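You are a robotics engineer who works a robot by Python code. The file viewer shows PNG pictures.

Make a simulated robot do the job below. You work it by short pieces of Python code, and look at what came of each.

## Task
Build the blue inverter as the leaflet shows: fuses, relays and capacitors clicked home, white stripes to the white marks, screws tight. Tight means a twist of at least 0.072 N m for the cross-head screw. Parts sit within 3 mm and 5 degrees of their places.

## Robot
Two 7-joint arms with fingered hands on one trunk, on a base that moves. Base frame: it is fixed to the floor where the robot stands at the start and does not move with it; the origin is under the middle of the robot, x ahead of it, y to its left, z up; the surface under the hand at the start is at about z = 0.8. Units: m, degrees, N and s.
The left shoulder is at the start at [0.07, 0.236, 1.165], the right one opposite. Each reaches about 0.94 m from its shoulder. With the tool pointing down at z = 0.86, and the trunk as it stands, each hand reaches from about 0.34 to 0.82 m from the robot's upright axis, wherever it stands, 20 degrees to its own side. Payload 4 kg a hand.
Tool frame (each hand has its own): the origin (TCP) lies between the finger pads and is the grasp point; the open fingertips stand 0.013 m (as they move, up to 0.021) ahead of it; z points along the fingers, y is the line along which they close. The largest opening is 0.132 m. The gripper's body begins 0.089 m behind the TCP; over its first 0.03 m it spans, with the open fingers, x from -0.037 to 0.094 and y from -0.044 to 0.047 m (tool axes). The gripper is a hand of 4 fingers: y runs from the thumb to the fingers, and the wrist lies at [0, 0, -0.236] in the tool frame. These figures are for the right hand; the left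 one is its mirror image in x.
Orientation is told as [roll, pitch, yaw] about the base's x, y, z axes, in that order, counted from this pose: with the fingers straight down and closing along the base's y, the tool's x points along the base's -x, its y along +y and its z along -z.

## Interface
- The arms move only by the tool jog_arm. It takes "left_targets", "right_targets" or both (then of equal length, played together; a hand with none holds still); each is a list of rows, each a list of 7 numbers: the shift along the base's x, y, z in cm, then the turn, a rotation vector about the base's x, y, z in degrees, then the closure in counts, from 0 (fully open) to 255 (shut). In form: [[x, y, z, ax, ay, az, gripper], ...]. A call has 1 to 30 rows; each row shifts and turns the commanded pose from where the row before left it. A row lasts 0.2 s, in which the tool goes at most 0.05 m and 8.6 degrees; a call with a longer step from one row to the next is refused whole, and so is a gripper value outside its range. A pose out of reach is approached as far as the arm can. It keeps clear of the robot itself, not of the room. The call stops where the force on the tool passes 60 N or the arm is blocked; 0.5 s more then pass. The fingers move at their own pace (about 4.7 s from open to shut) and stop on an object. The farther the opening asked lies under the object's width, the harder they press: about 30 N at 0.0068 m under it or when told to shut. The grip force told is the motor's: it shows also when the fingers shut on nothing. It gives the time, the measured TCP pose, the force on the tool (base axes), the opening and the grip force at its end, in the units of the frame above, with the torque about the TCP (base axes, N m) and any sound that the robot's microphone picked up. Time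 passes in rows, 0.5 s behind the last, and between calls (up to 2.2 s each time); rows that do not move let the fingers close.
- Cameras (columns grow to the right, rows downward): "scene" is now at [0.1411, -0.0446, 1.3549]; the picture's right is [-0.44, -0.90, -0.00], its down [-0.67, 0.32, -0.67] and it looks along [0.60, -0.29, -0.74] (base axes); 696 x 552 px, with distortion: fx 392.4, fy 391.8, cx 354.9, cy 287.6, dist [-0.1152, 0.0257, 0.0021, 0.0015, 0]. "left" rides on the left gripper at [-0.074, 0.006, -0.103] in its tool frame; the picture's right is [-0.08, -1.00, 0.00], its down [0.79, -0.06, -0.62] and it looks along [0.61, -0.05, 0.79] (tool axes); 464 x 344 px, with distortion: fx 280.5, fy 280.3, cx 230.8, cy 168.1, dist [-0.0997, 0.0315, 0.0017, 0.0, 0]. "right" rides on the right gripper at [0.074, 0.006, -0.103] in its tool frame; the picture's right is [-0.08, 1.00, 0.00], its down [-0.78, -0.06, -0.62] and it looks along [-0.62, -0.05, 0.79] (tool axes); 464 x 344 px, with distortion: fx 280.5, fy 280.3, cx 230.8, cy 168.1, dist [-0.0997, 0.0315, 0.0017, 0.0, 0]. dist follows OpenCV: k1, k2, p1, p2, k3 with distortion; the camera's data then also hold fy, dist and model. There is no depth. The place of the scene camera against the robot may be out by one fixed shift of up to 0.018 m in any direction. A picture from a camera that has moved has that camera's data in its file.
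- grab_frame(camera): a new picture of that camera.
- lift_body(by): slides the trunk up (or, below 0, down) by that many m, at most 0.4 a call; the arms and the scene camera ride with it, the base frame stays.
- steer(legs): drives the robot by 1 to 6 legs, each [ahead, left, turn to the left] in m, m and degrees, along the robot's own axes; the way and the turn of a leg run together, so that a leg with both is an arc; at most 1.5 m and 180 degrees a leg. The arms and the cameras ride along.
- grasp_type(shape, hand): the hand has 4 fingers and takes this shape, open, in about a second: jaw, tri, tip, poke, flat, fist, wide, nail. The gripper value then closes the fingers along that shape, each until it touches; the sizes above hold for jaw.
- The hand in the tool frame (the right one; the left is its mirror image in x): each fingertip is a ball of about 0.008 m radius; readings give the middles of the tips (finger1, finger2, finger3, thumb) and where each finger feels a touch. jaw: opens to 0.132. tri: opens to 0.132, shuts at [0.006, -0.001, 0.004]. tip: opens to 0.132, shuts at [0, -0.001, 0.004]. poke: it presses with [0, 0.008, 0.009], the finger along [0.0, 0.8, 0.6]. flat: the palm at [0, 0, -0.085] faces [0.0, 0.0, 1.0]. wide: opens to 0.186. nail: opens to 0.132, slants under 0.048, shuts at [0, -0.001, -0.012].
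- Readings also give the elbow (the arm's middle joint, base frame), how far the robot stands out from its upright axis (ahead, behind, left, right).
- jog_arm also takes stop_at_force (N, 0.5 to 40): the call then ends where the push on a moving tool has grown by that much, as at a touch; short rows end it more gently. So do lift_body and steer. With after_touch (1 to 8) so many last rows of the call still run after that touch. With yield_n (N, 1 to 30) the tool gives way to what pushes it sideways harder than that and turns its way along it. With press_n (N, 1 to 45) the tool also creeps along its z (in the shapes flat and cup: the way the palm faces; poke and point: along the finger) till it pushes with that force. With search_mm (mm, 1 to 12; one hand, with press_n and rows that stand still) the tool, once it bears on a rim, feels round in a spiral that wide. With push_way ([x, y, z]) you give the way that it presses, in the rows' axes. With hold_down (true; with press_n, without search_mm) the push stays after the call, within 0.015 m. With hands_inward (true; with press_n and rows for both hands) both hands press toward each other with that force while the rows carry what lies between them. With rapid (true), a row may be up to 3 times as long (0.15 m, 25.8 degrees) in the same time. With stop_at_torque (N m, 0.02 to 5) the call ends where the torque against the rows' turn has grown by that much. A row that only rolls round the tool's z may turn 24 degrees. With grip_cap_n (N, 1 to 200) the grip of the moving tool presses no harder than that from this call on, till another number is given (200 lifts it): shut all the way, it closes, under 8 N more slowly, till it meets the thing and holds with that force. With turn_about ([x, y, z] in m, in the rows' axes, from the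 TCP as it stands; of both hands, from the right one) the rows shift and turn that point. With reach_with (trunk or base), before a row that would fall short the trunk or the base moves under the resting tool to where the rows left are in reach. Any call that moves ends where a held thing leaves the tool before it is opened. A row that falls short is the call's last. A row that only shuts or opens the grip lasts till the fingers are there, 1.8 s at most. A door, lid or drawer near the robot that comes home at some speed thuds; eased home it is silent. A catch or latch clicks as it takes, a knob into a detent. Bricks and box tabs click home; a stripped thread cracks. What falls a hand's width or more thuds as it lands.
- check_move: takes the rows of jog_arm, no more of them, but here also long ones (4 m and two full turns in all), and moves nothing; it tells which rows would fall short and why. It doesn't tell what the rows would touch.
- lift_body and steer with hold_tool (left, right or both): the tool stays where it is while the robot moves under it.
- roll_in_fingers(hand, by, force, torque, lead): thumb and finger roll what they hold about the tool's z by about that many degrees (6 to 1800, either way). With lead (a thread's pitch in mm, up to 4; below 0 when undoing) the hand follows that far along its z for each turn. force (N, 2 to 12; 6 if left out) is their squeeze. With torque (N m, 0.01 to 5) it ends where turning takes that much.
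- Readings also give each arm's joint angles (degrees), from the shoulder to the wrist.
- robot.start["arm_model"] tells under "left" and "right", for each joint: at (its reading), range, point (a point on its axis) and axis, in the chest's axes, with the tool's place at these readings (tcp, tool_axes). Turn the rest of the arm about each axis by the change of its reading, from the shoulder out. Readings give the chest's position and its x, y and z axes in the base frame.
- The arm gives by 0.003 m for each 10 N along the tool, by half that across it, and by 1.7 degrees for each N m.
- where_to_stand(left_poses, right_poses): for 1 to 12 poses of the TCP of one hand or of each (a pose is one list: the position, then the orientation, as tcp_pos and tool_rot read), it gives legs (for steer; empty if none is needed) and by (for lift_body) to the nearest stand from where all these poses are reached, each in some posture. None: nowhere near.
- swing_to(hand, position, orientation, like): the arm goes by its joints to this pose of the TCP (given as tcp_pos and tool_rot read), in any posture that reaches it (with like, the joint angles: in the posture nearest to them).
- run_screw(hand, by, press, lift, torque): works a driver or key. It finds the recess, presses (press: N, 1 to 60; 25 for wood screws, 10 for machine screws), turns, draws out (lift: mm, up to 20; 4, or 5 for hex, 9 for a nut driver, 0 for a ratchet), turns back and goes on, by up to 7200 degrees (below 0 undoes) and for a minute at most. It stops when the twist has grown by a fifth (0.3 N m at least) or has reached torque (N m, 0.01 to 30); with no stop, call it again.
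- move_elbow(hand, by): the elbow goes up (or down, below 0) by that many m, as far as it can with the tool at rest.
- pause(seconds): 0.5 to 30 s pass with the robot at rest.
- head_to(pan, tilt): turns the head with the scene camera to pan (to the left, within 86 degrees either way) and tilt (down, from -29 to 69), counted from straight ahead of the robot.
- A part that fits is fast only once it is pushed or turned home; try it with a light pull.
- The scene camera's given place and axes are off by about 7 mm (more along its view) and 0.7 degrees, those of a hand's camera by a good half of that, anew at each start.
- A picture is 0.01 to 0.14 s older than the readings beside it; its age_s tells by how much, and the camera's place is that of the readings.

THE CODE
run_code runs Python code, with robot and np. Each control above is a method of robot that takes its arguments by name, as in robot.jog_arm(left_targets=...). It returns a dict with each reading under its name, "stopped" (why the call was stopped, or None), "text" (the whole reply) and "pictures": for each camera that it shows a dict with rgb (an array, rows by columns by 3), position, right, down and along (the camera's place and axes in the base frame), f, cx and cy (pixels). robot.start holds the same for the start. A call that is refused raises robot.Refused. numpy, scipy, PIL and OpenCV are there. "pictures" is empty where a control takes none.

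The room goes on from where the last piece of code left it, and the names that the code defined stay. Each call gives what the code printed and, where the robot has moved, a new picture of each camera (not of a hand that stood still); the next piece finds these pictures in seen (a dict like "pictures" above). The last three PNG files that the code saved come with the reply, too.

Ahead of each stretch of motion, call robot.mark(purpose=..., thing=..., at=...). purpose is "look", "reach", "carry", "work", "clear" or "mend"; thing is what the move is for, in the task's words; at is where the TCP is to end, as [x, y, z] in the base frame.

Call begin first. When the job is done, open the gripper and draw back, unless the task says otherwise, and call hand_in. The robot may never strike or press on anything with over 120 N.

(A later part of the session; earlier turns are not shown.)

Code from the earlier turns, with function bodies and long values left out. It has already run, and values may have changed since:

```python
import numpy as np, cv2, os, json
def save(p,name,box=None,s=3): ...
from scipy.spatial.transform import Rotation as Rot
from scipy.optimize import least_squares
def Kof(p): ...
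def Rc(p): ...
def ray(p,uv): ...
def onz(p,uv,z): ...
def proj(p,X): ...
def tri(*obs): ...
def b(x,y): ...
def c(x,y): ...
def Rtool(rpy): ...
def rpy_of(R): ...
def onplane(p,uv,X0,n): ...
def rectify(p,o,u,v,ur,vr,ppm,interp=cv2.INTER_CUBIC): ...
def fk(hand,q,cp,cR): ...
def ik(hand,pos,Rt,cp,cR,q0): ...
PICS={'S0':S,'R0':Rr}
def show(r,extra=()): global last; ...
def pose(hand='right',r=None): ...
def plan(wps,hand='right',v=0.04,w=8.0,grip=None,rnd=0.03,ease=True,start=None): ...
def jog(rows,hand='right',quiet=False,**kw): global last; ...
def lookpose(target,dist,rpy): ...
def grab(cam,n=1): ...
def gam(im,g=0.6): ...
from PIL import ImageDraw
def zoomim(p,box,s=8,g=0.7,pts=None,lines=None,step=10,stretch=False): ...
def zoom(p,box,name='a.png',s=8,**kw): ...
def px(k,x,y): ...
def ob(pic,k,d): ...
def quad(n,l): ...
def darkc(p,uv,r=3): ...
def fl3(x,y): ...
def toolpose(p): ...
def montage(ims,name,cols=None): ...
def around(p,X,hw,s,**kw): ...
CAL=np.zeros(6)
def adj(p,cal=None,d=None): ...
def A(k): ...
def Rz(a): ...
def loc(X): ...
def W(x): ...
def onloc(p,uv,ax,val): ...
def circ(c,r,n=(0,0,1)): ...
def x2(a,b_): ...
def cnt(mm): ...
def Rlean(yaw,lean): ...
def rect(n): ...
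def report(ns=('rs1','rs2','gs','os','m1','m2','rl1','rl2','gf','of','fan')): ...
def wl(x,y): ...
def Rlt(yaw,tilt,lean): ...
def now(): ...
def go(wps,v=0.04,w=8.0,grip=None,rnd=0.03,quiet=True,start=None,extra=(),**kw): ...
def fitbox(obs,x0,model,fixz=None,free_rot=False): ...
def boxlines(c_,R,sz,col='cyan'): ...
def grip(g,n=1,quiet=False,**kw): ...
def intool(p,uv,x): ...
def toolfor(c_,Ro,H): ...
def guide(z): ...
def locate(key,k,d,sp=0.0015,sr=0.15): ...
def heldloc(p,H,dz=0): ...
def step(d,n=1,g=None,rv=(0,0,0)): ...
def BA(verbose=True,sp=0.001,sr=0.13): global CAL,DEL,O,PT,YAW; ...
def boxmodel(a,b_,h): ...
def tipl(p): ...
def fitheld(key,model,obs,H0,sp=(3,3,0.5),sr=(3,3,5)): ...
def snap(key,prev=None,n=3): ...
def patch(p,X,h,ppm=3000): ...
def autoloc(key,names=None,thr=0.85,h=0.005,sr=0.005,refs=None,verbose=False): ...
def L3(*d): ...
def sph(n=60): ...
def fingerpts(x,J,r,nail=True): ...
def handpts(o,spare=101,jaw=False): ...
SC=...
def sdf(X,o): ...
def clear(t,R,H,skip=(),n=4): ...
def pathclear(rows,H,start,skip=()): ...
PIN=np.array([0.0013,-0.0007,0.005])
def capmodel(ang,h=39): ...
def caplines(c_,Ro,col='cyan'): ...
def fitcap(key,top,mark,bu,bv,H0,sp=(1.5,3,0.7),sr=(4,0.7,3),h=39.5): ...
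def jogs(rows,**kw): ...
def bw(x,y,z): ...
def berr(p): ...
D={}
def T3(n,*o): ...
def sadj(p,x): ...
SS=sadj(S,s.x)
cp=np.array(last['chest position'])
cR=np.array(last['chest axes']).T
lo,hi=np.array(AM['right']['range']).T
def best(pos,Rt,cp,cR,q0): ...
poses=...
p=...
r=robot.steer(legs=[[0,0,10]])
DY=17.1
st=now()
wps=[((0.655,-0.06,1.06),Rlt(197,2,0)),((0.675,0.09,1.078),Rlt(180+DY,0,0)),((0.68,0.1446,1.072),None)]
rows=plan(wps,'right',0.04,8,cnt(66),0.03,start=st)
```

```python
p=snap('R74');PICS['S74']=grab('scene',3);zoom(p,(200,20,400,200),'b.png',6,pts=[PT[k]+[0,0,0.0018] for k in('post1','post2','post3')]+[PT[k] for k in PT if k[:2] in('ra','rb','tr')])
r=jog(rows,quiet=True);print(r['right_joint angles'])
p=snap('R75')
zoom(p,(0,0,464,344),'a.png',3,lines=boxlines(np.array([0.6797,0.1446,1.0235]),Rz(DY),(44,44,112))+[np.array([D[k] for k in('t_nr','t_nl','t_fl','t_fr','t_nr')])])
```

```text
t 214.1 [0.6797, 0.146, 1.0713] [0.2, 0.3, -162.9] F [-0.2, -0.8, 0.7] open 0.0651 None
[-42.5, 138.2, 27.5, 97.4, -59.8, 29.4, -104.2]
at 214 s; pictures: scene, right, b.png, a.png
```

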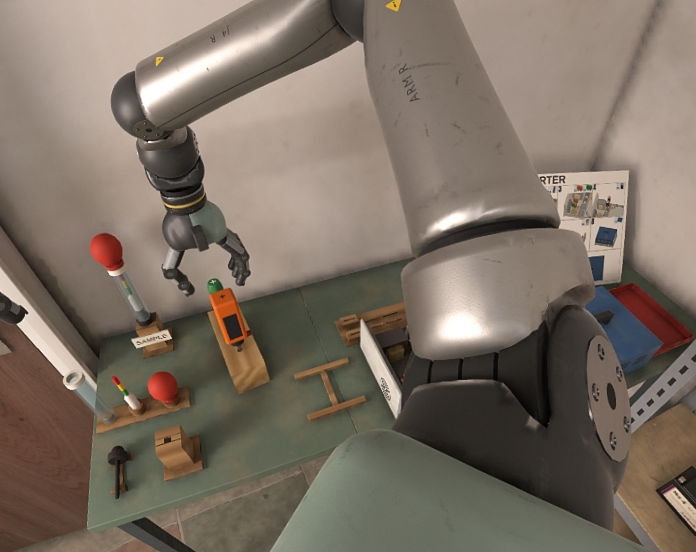

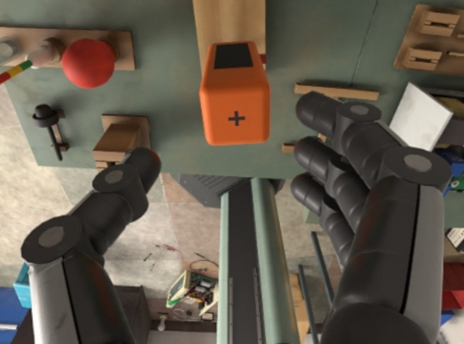

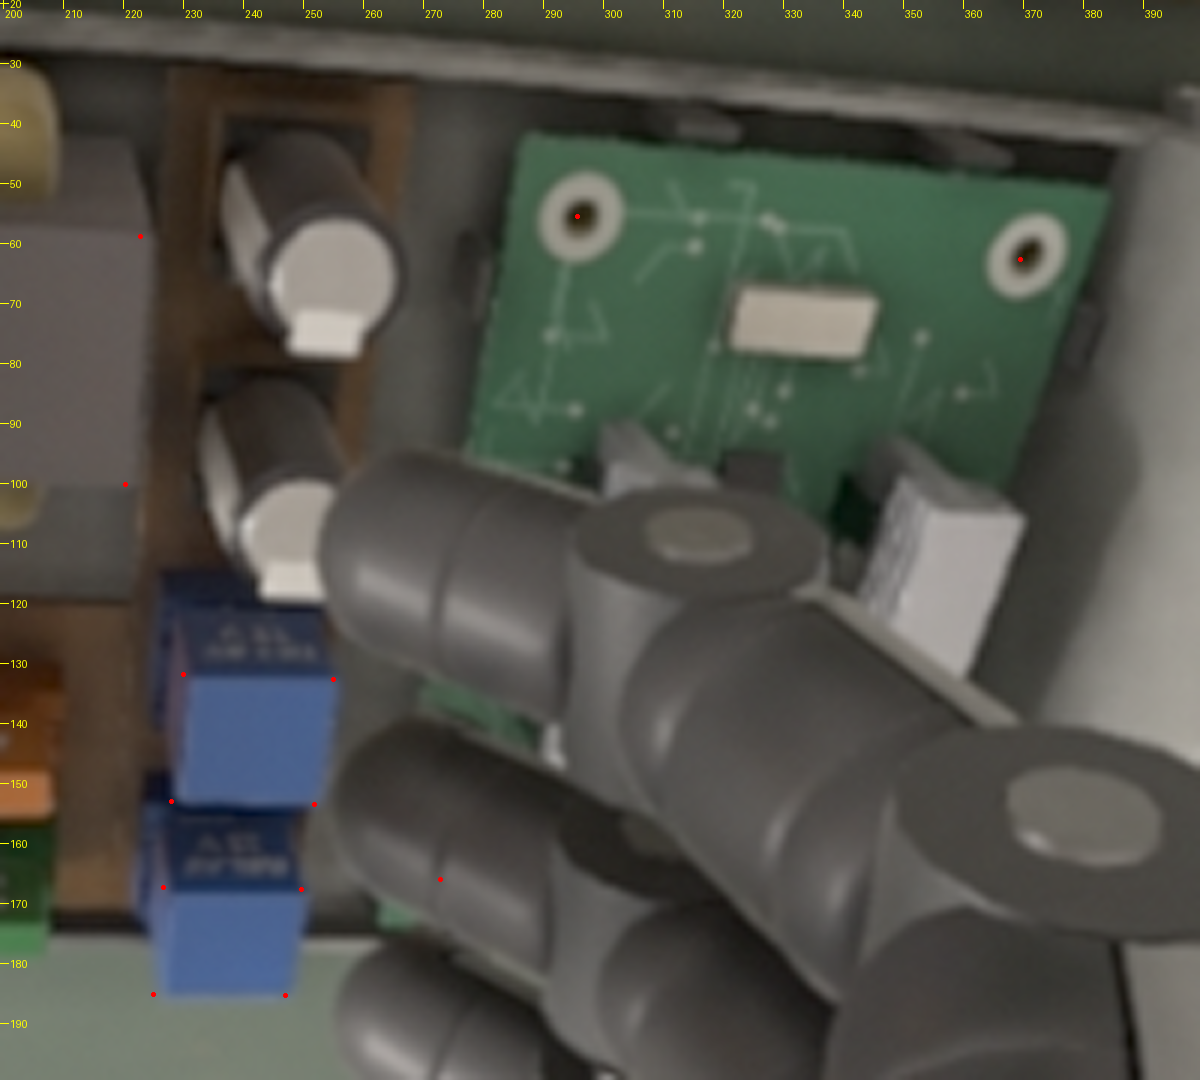

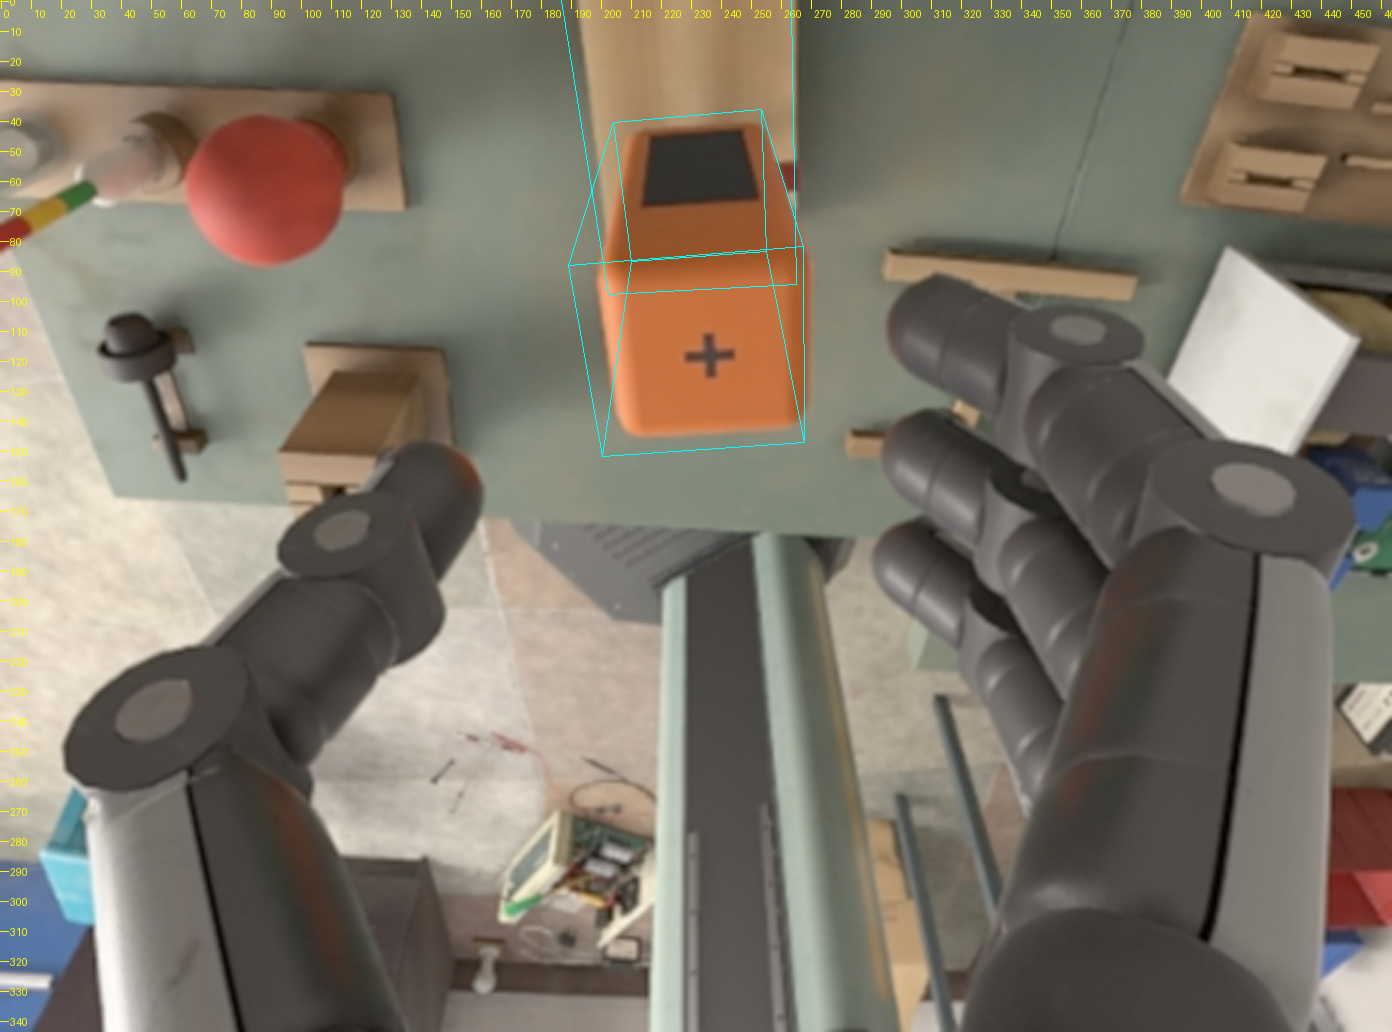

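```python
Xc=W((115,49,45))
ims=[around(PICS['S61'],Xc,28,10),around(PICS['S67'],Xc,28,10),around(A('R74'),Xc,56,5)]
montage(ims,'c.png',3)
ims=[]
for k in PICS:
    if k[0]=='R' and 38<=int(k[1:].rstrip('abc'))<=64:
        q=A(k)
        if (Xc-q['position'])@q['along']>0.05:
            uv=proj(q,Xc)
            if 20<uv[0]<444 and 10<uv[1]<334:
                im=around(q,Xc,60,3);ImageDraw.Draw(im).text((100,30),k+str(loc(q['position']).round()),fill='red');ims.append(im)
montage(ims,'d.png',4)
```

```text
at 214 s; pictures: c.png, d.png
```

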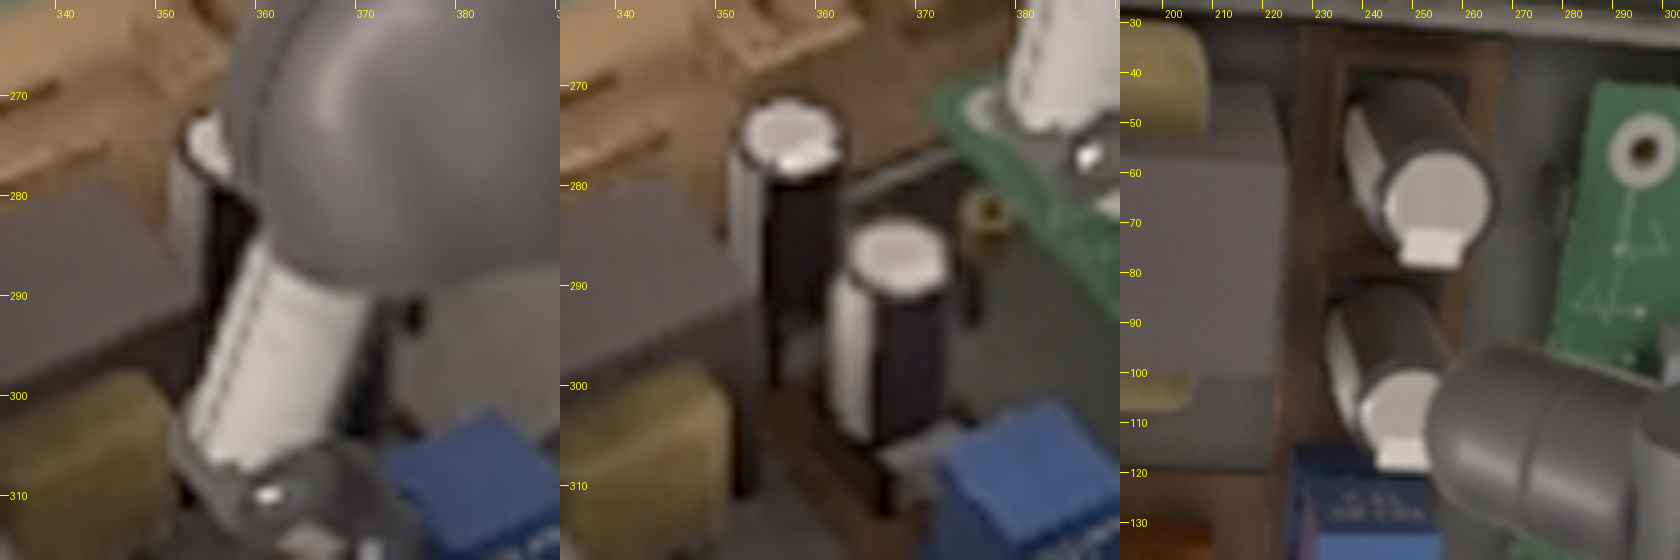

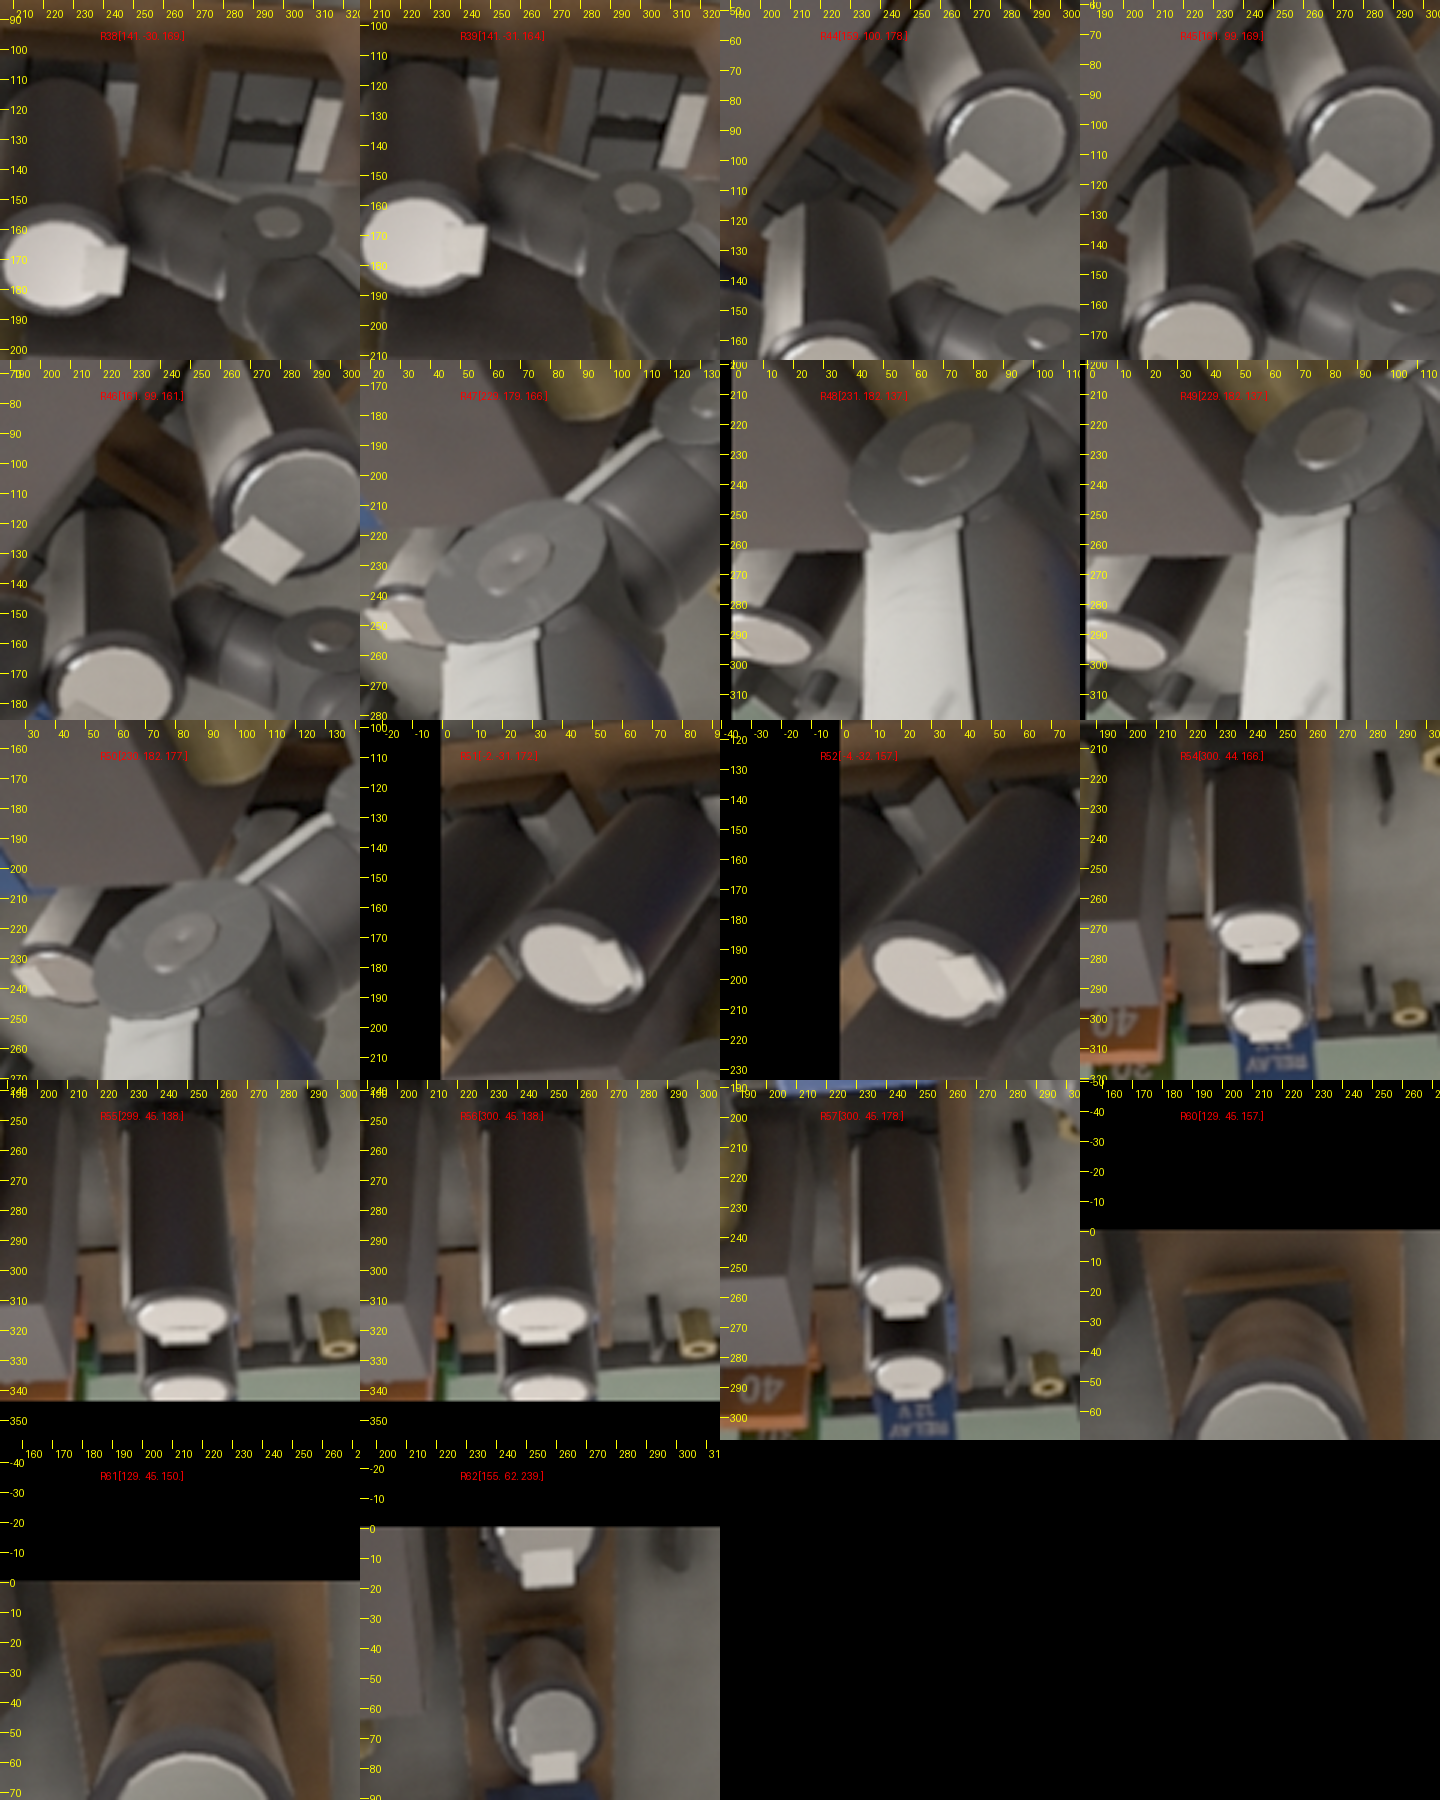

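```python
print(list(PICS))
Xl=np.array([0.78,-0.65,0.93])
for k in PICS:
    q=A(k) if k[0]=='R' else PICS[k]
    if (Xl-q['position'])@q['along']>0.05:
        uv=proj(q,Xl);h_,w_=q['rgb'].shape[:2]
        if 0<uv[0]<w_ and 0<uv[1]<h_: print(k,uv.round(),np.linalg.norm(Xl-q['position']).round(2))
ims=[]
for k in ('R33','R34','R35','R36','R37','R40','R41','R42','R43'):
    if k in PICS:
        im=zoomim(PICS[k],(150,60,320,220),3);ImageDraw.Draw(im).text((100,30),k,fill='red');ims.append(im)
montage(ims,'d.png',3)
```

```text
['S0', 'R0', 'S1', 'L1', 'R1', 'S2', 'R2', 'S3', 'R3', 'S4', 'R4', 'S5', 'R5', 'R6', 'S6', 'R7', 'S7', 'R8', 'R9', 'R10', 'R11', 'R12', 'R13', 'R14', 'R15', 'R16', 'R17', 'R18', 'S18', 'R19', 'R20', 'R21', 'R22', 'R23', 'R24', 'R25', 'R26', 'R27', 'R28', 'R29', 'R30', 'R31', 'R32', 'R33', 'R34', 'R35', 'S35', 'R36', 'R37', 'R38', 'R39', 'R40', 'R41', 'R42', 'R43', 'R44', 'R45', 'R46', 'R47', 'R48', 'R49', 'R50', 'R51', 'R52', 'R53', 'R54', 'R55', 'R56', 'R57', 'R58', 'R59', 'R60', 'R61', 'S61', 'L2', 'R62', 'R63', 'R64', 'R65', 'R66', 'R67', 'S67', 'R68', 'R69', 'R70', 'R71', 'R72', 'R73', 'S73', 'R74', 'S74', 'R75']
S0 [470. 142.] 0.98
R0 [108. 269.] 0.56
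S1 [402. 165.] 0.98
R1 [368.  87.] 0.19
S2 [402. 164.] 0.97
R2 [88. 69.] 0.2
S3 [402. 164.] 0.97
S4 [508. 177.] 0.99
S5 [508. 177.] 0.99
S6 [509. 177.] 0.99
S7 [508. 177.] 0.99
S18 [508. 178.] 0.99
S35 [508. 177.] 0.99
S61 [508. 177.] 0.99
S67 [508. 178.] 0.99
S73 [494. 227.] 1.06
S74 [563. 244.] 1.07
at 214 s; pictures: d.png
```

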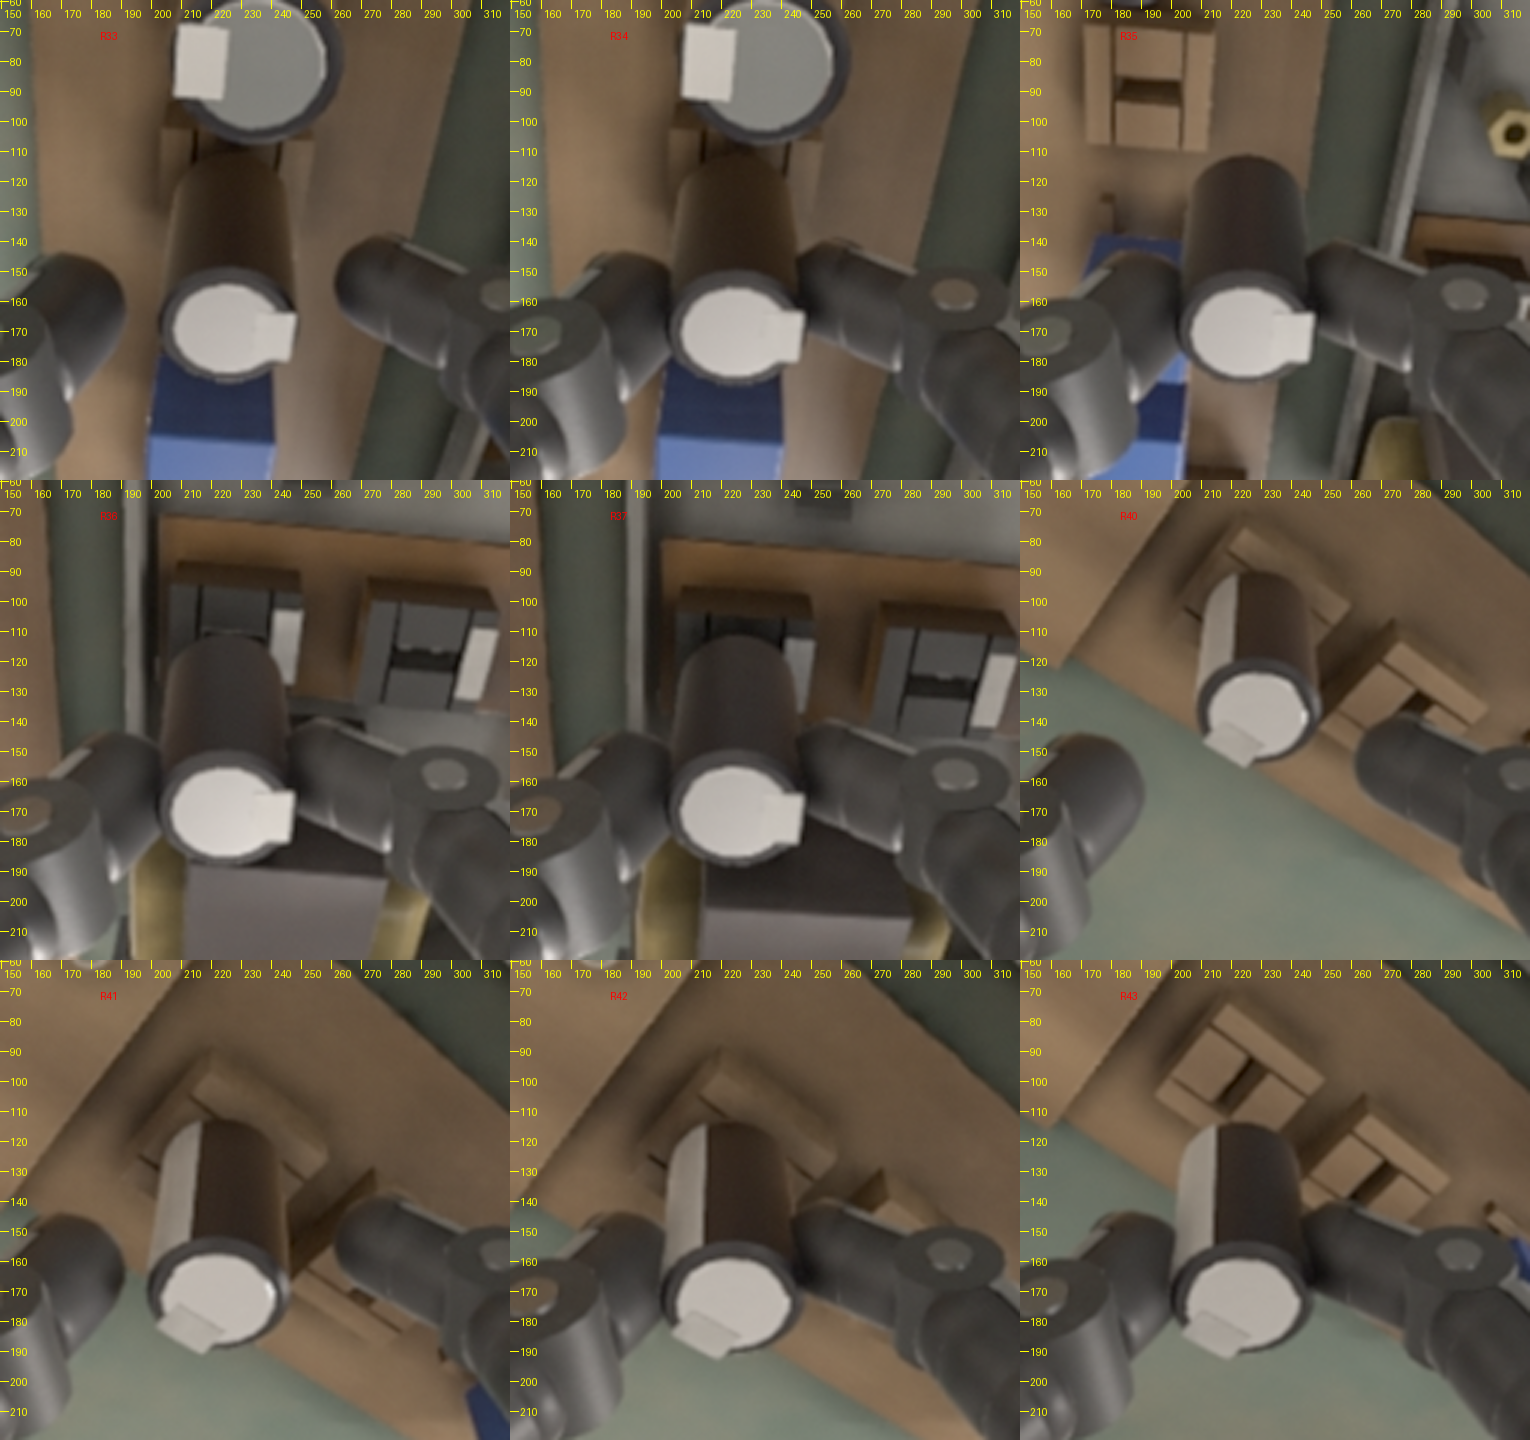

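```python
zoom(A('R75'),(180,20,290,160),'a.png',10)
zoom(PICS['S74'],(190,265,280,400),'b.png',10)
```

```text
at 214 s; pictures: a.png, b.png
```

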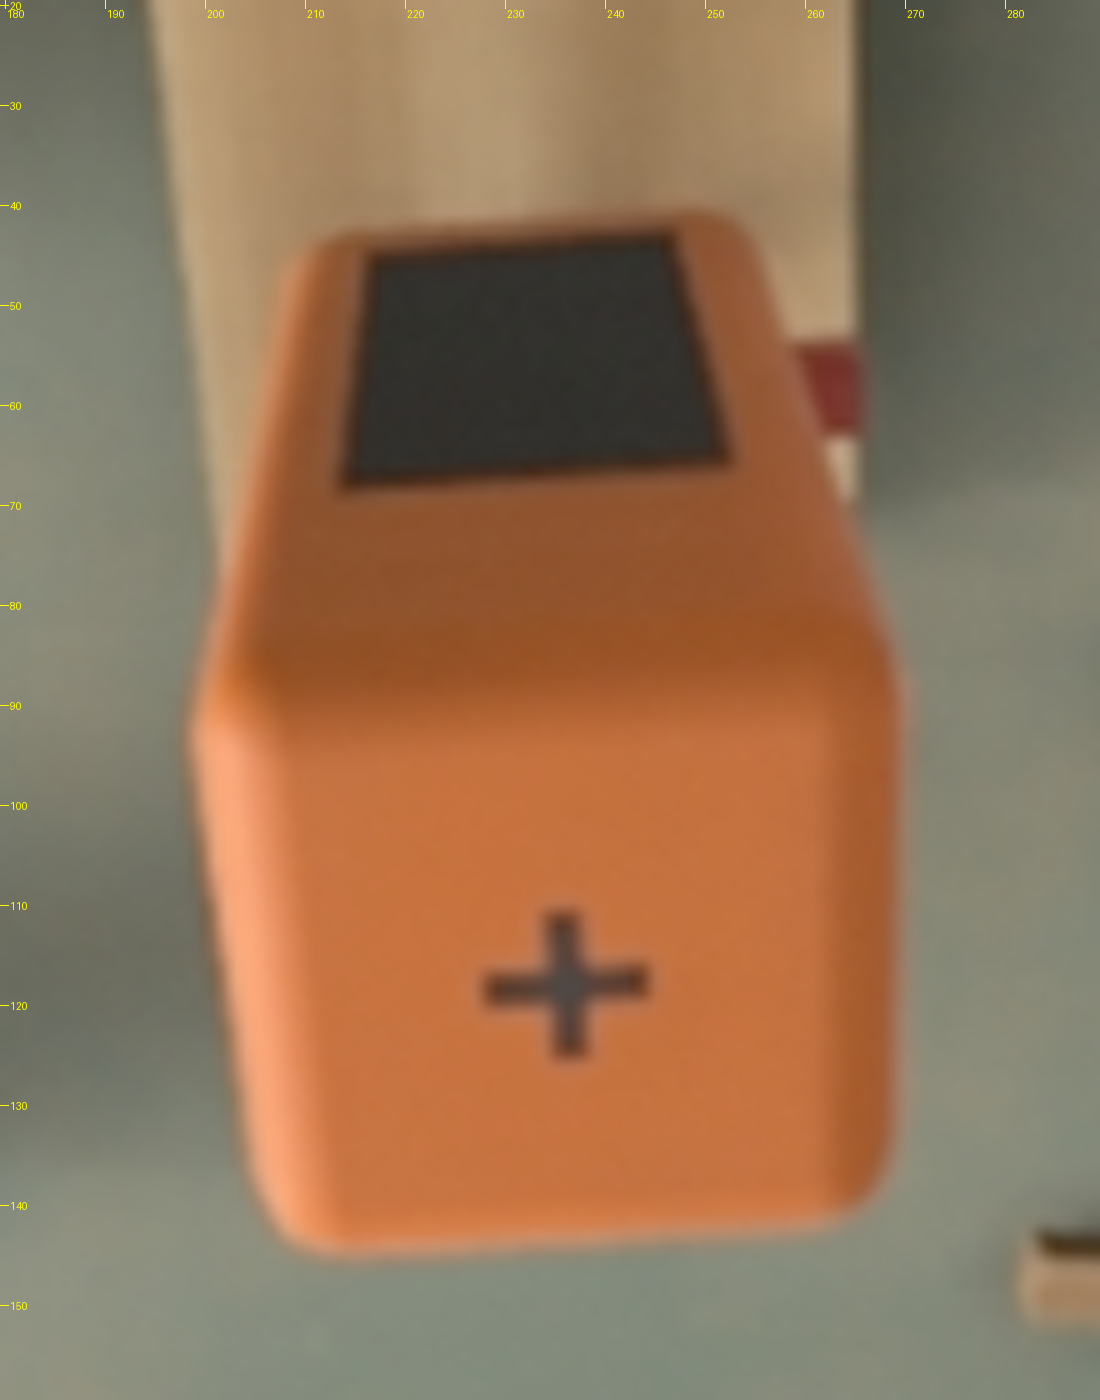

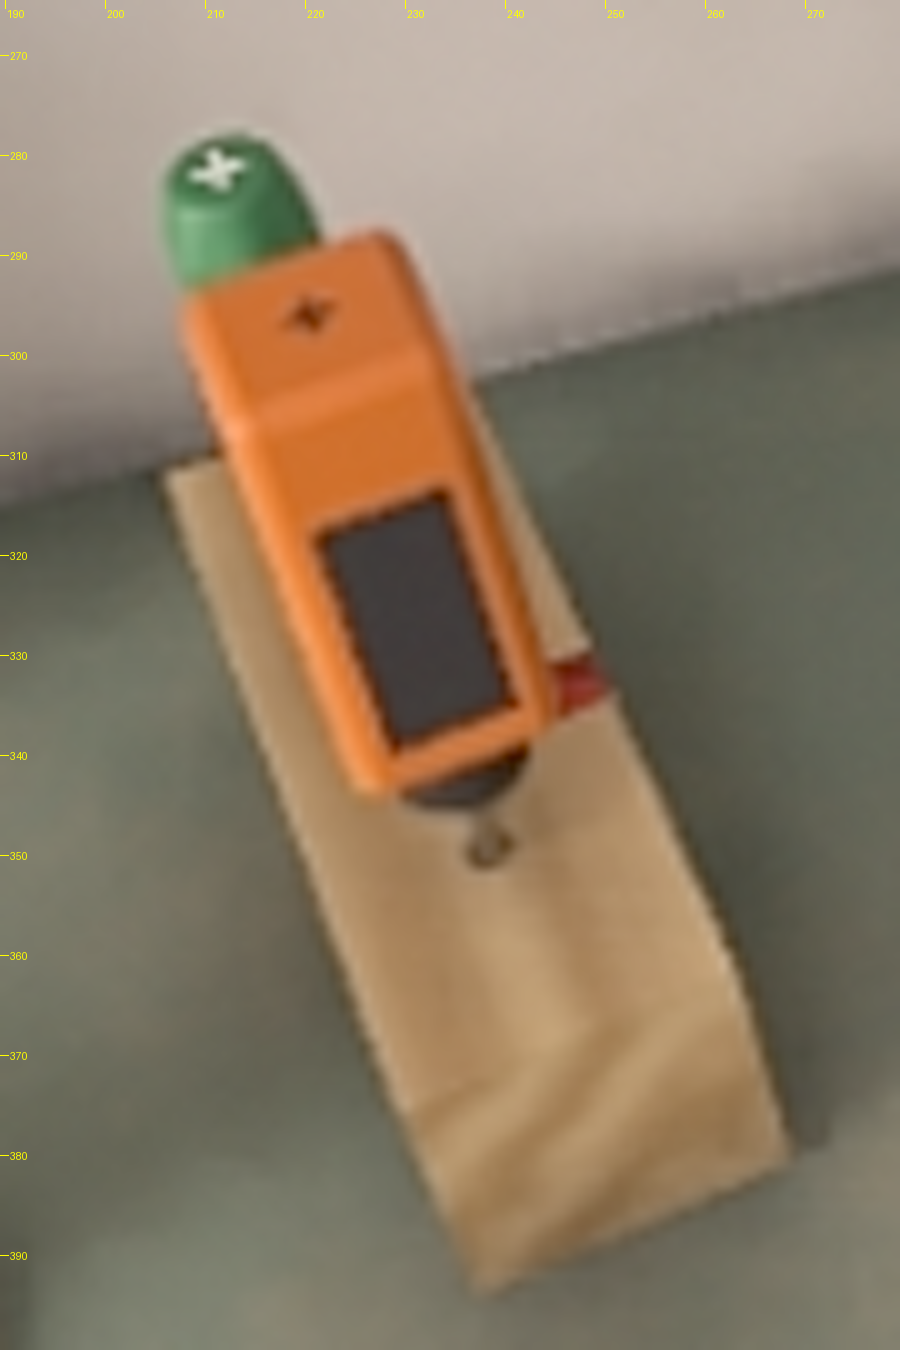

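```python
p=A('R75')
s67=lambda x,y:(95+x/9-.5,230+y/9-.5)
X,e=tri((p,px('a',566,986)),(SS,s67(264,250)));print('top',X,e)
# joint fit: axis point at the hole level, tilt, yaw, top height, pad size, half thickness
oh=dict(top=(566,986),f_tl=(338,492),f_tr=(735,466),f_bl=(366,254),f_br=(675,232))
os_=dict(top=(264,250),n_tl=(294,490),n_tr=(443,425),n_br=(572,686),n_bl=(436,752))
def dmodel(h,a,w,z1,z0):
    m=dict(top=(0,0,h))
    for f,sx in(('f',1),('n',-1)):
        for nm,sy,z in(('tl',1,z1),('tr',-1,z1),('bl',1,z0),('br',-1,z0)): m[f+'_'+nm]=(sx*a,sy*w,z)
    return m
def f(x):
    Rr=Rz(x[2])@Rot.from_rotvec(np.radians([x[3],x[4],0])).as_matrix();c_=D['hole']+np.r_[x[:2]/1000,0];m=dmodel(*x[5:10])
    P=lambda n:c_+Rr@np.array(m[n])/1000
    return np.r_[np.concatenate([proj(p,P(n))-px('a',*xy) for n,xy in oh.items()])/0.3,np.concatenate([proj(SS,P(n))+x[10:12]-s67(*xy) for n,xy in os_.items()])/0.4,x[:2]/1.5,x[10:12]/1.0]
s=least_squares(f,[0,0,17,0,0,157,20,13,125,60,0,0]);print(s.x.round(2),s.fun.round(1));xd=s.x
Rr=Rz(xd[2])@Rot.from_rotvec(np.radians([xd[3],xd[4],0])).as_matrix();c_=D['hole']+np.r_[xd[:2]/1000,0]
ztop=c_[2]+xd[5]/1000
for n,xy in dict(l=(222,990),r=(903,960),near=(560,1245)).items(): print(n,(Rr.T@(onz(p,px('a',*xy),ztop-0.004)-c_)*1000).round(1))
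print('bar',(Rr.T@(onz(p,px('a',866,390),0.9055)-c_)*1000).round(1))
print('axis at grip',c_+Rr@[0,0,0.08])
```

```text
top [0.6809 0.1422 1.0232] [array([-0.8,  0.1]), array([ 0.3, -0.1])]
[  0.27  -1.35  15.84   0.65   0.29 157.28  20.86  12.95 125.9   62.46  -0.55   0.52] [ 0.2  0.   0.1 -0.1 -0.1  0.1 -0.1 -0.3 -0.4  0.3 -0.   0.1 -0.5  0.3  0.2 -0.2  0.7 -0.1 -0.2 -0.2  0.2 -0.9 -0.5  0.5]
l [ -1.   21.3 153. ]
r [ -1.5 -20.8 153.5]
near [-21.1   1.3 153.2]
bar [  0.  -32.   39.6]
axis at grip [0.6806 0.1425 0.9462]
at 214 s; pictures: none, as the robot has not moved
```

```python
Rg=Rlt(180+15.85,0,0);ax=np.array([0.6806,0.1425,0.946]);tg=ax-Rg@PIN
r=go([(tg+[0,0,0.09],Rg),(tg+[0,0,0.02],Rg)],v=0.025,start=p['tool'])
p=snap('R76');zoom(p,(0,0,464,344),'a.png',3,lines=boxlines(c_+Rr@[0,0,xd[5]/1000],Rr,(42,42,112)))
print(r.get('right_touch'),r['right_joint angles'])
```

```text
t 215.9 [0.6822, 0.1417, 0.9708] [-0.4, 0.0, -164.2] F [0.2, -0.5, 0.1] open 0.0651 None
None [-54.3, 136.1, 27.2, 96.5, -51.1, 20.8, -101.6]
at 216 s; pictures: scene, right, a.png
```

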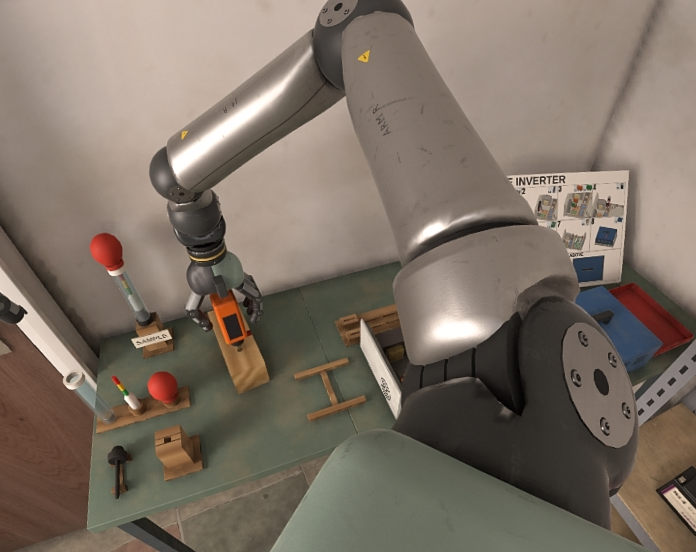

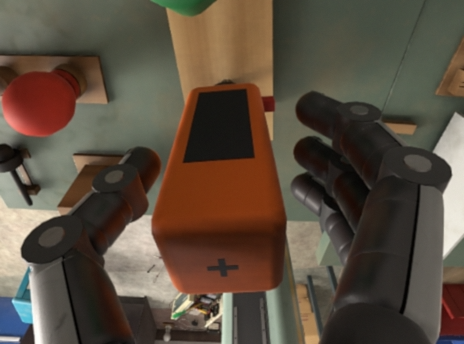

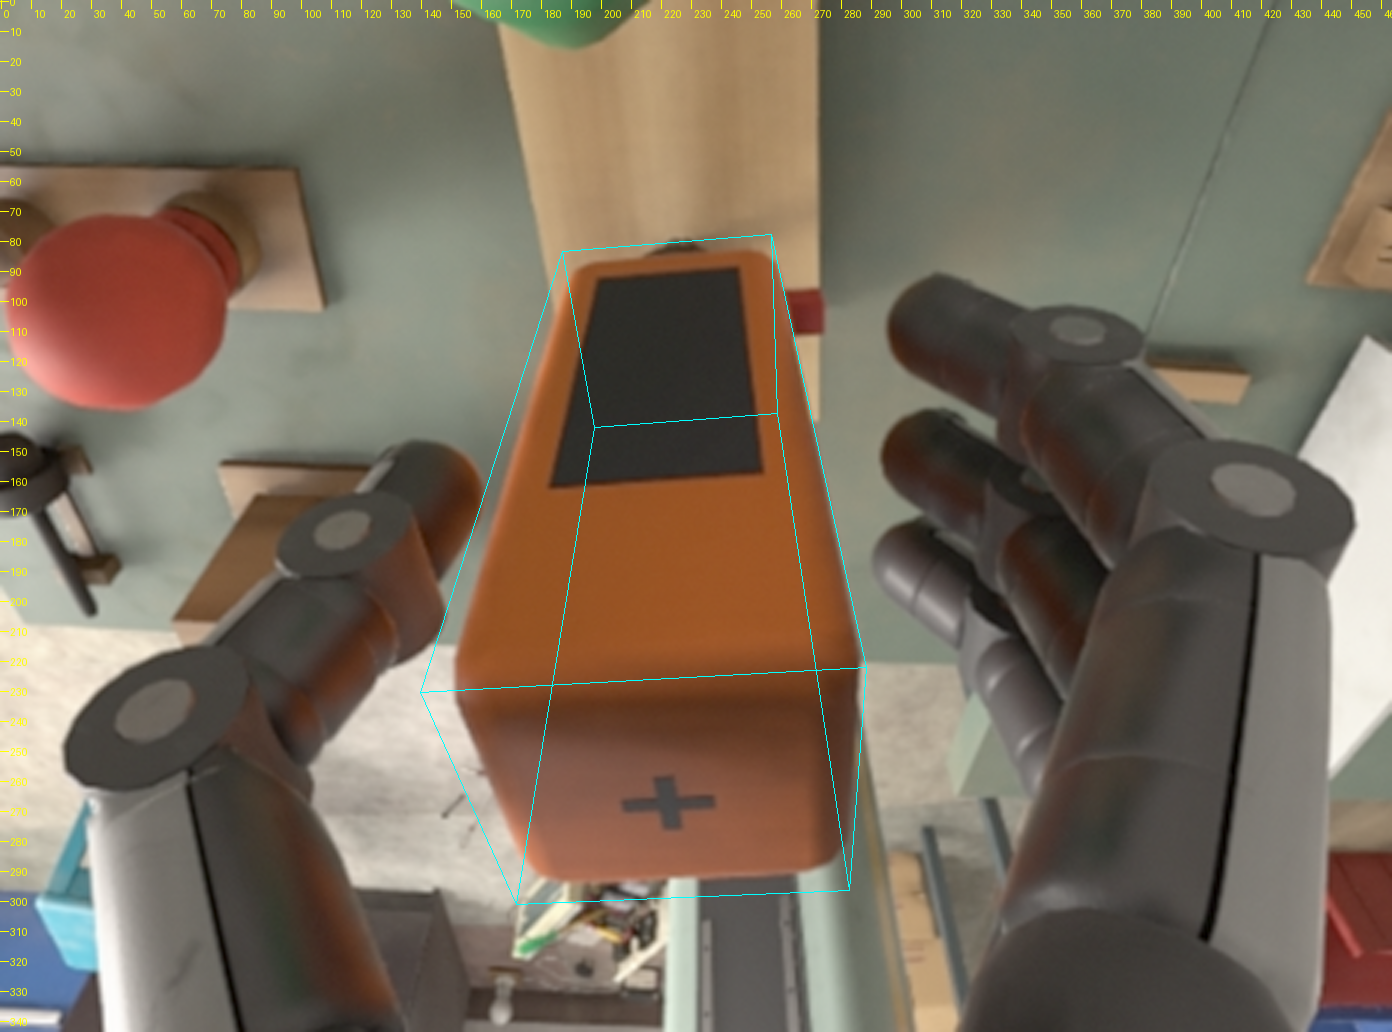

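```python
DM={k:np.array(v)-[0,0,80] for k,v in dmodel(157.3,21,13,126,62.5).items()}   # origin: axis at the grip height (z=0.9463)
def dfit(key,k,d,H0,**kw):
    H=fitheld(key,DM,{n:px(k,*xy) for n,xy in d.items()},H0,**{**dict(sp=(5,5,5),sr=(5,5,5)),**kw})
    print('in tool',(H[0]*1000).round(1),'axis',np.degrees(-H[1][:2,2]).round(2),'roll',np.degrees(np.arctan2(H[1][1,0],H[1][0,0])).round(1));return H
t,R=p['tool'];H0=(R.T@(c_+Rr@[0,0,0.08]-t),R.T@Rr)
HD=dfit('R76','a',dict(top=(668,803),f_tl=(549,488),f_tr=(764,471),f_bl=(598,279),f_br=(739,266)),H0)
print(r['right_fingertips'],CAL)
```

```text
held fit [ 0.5  0.9  0.4 -0.3  0.4 -0.6] res [ 0.2  0.3  0.5 -0.4 -0.7  0.  -0.1 -0.1  0.1  0.1]
in tool [ 0.2 -0.3 25. ] axis [ 0.26 -0.08] roll -0.5
[[0.0223, 0.0397, 0.0064], [-0.0008, 0.0416, 0.0068], [-0.0239, 0.0402, 0.0058], [0.0004, -0.0419, 0.0034]] [ 0.0069  0.0035 -0.0008  0.002  -0.0011  0.0047]
at 216 s; pictures: none, as the robot has not moved
```

```python
d=R@np.array([-0.8,0.3,0])+[0,0,-20]
r=jog(step(d,4),quiet=True,stop_at_force=4);print(r.get('right_touch'))
if not r['stopped']:
    r=grip(255,quiet=False,grip_cap_n=200)
p=snap('R77');zoom(p,(0,0,464,344),'a.png',3)
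```

```text
t 217.2 [0.6809, 0.141, 0.9519] [-0.4, 0.0, -164.2] F [-0.6, 0.5, -0.1] open 0.0651 None
None
time: 219.3
right_tcp_pos: [0.6806, 0.1408, 0.9515]
right_tool_rot: [-0.4, 0.0, -164.2]
right_force: [0.9, 0.4, -0.6]
right_mean force: [-0.08, -0.11, 0.05]
right_ft_torque: [-0.02, -0.02, 0.03]
right_opening: 0.0347
right_grip_force: 24.1
right_shape: jaw
right_fingertips: [[0.0233, 0.0233, 0.0049], [0.0004, 0.025, 0.0048], [-0.0235, 0.0221, 0.0049], [-0.0002, -0.0289, 0.0034]]
right_touch: [[0.0193, 0.0194, 0.0056], [0.0005, 0.0196, 0.0053], [-0.0193, 0.0183, 0.0053], [-0.0002, -0.0213, 0.0028]]
right_joint angles: [-56.8, 136.2, 27.0, 96.1, -49.1, 19.2, -101.1]
right_elbow: [0.5798, -0.0834, 1.4256]
right joints allow a turn about the tool's z of: [280.0, -80.0]
at 219 s; pictures: scene, right, a.png
```

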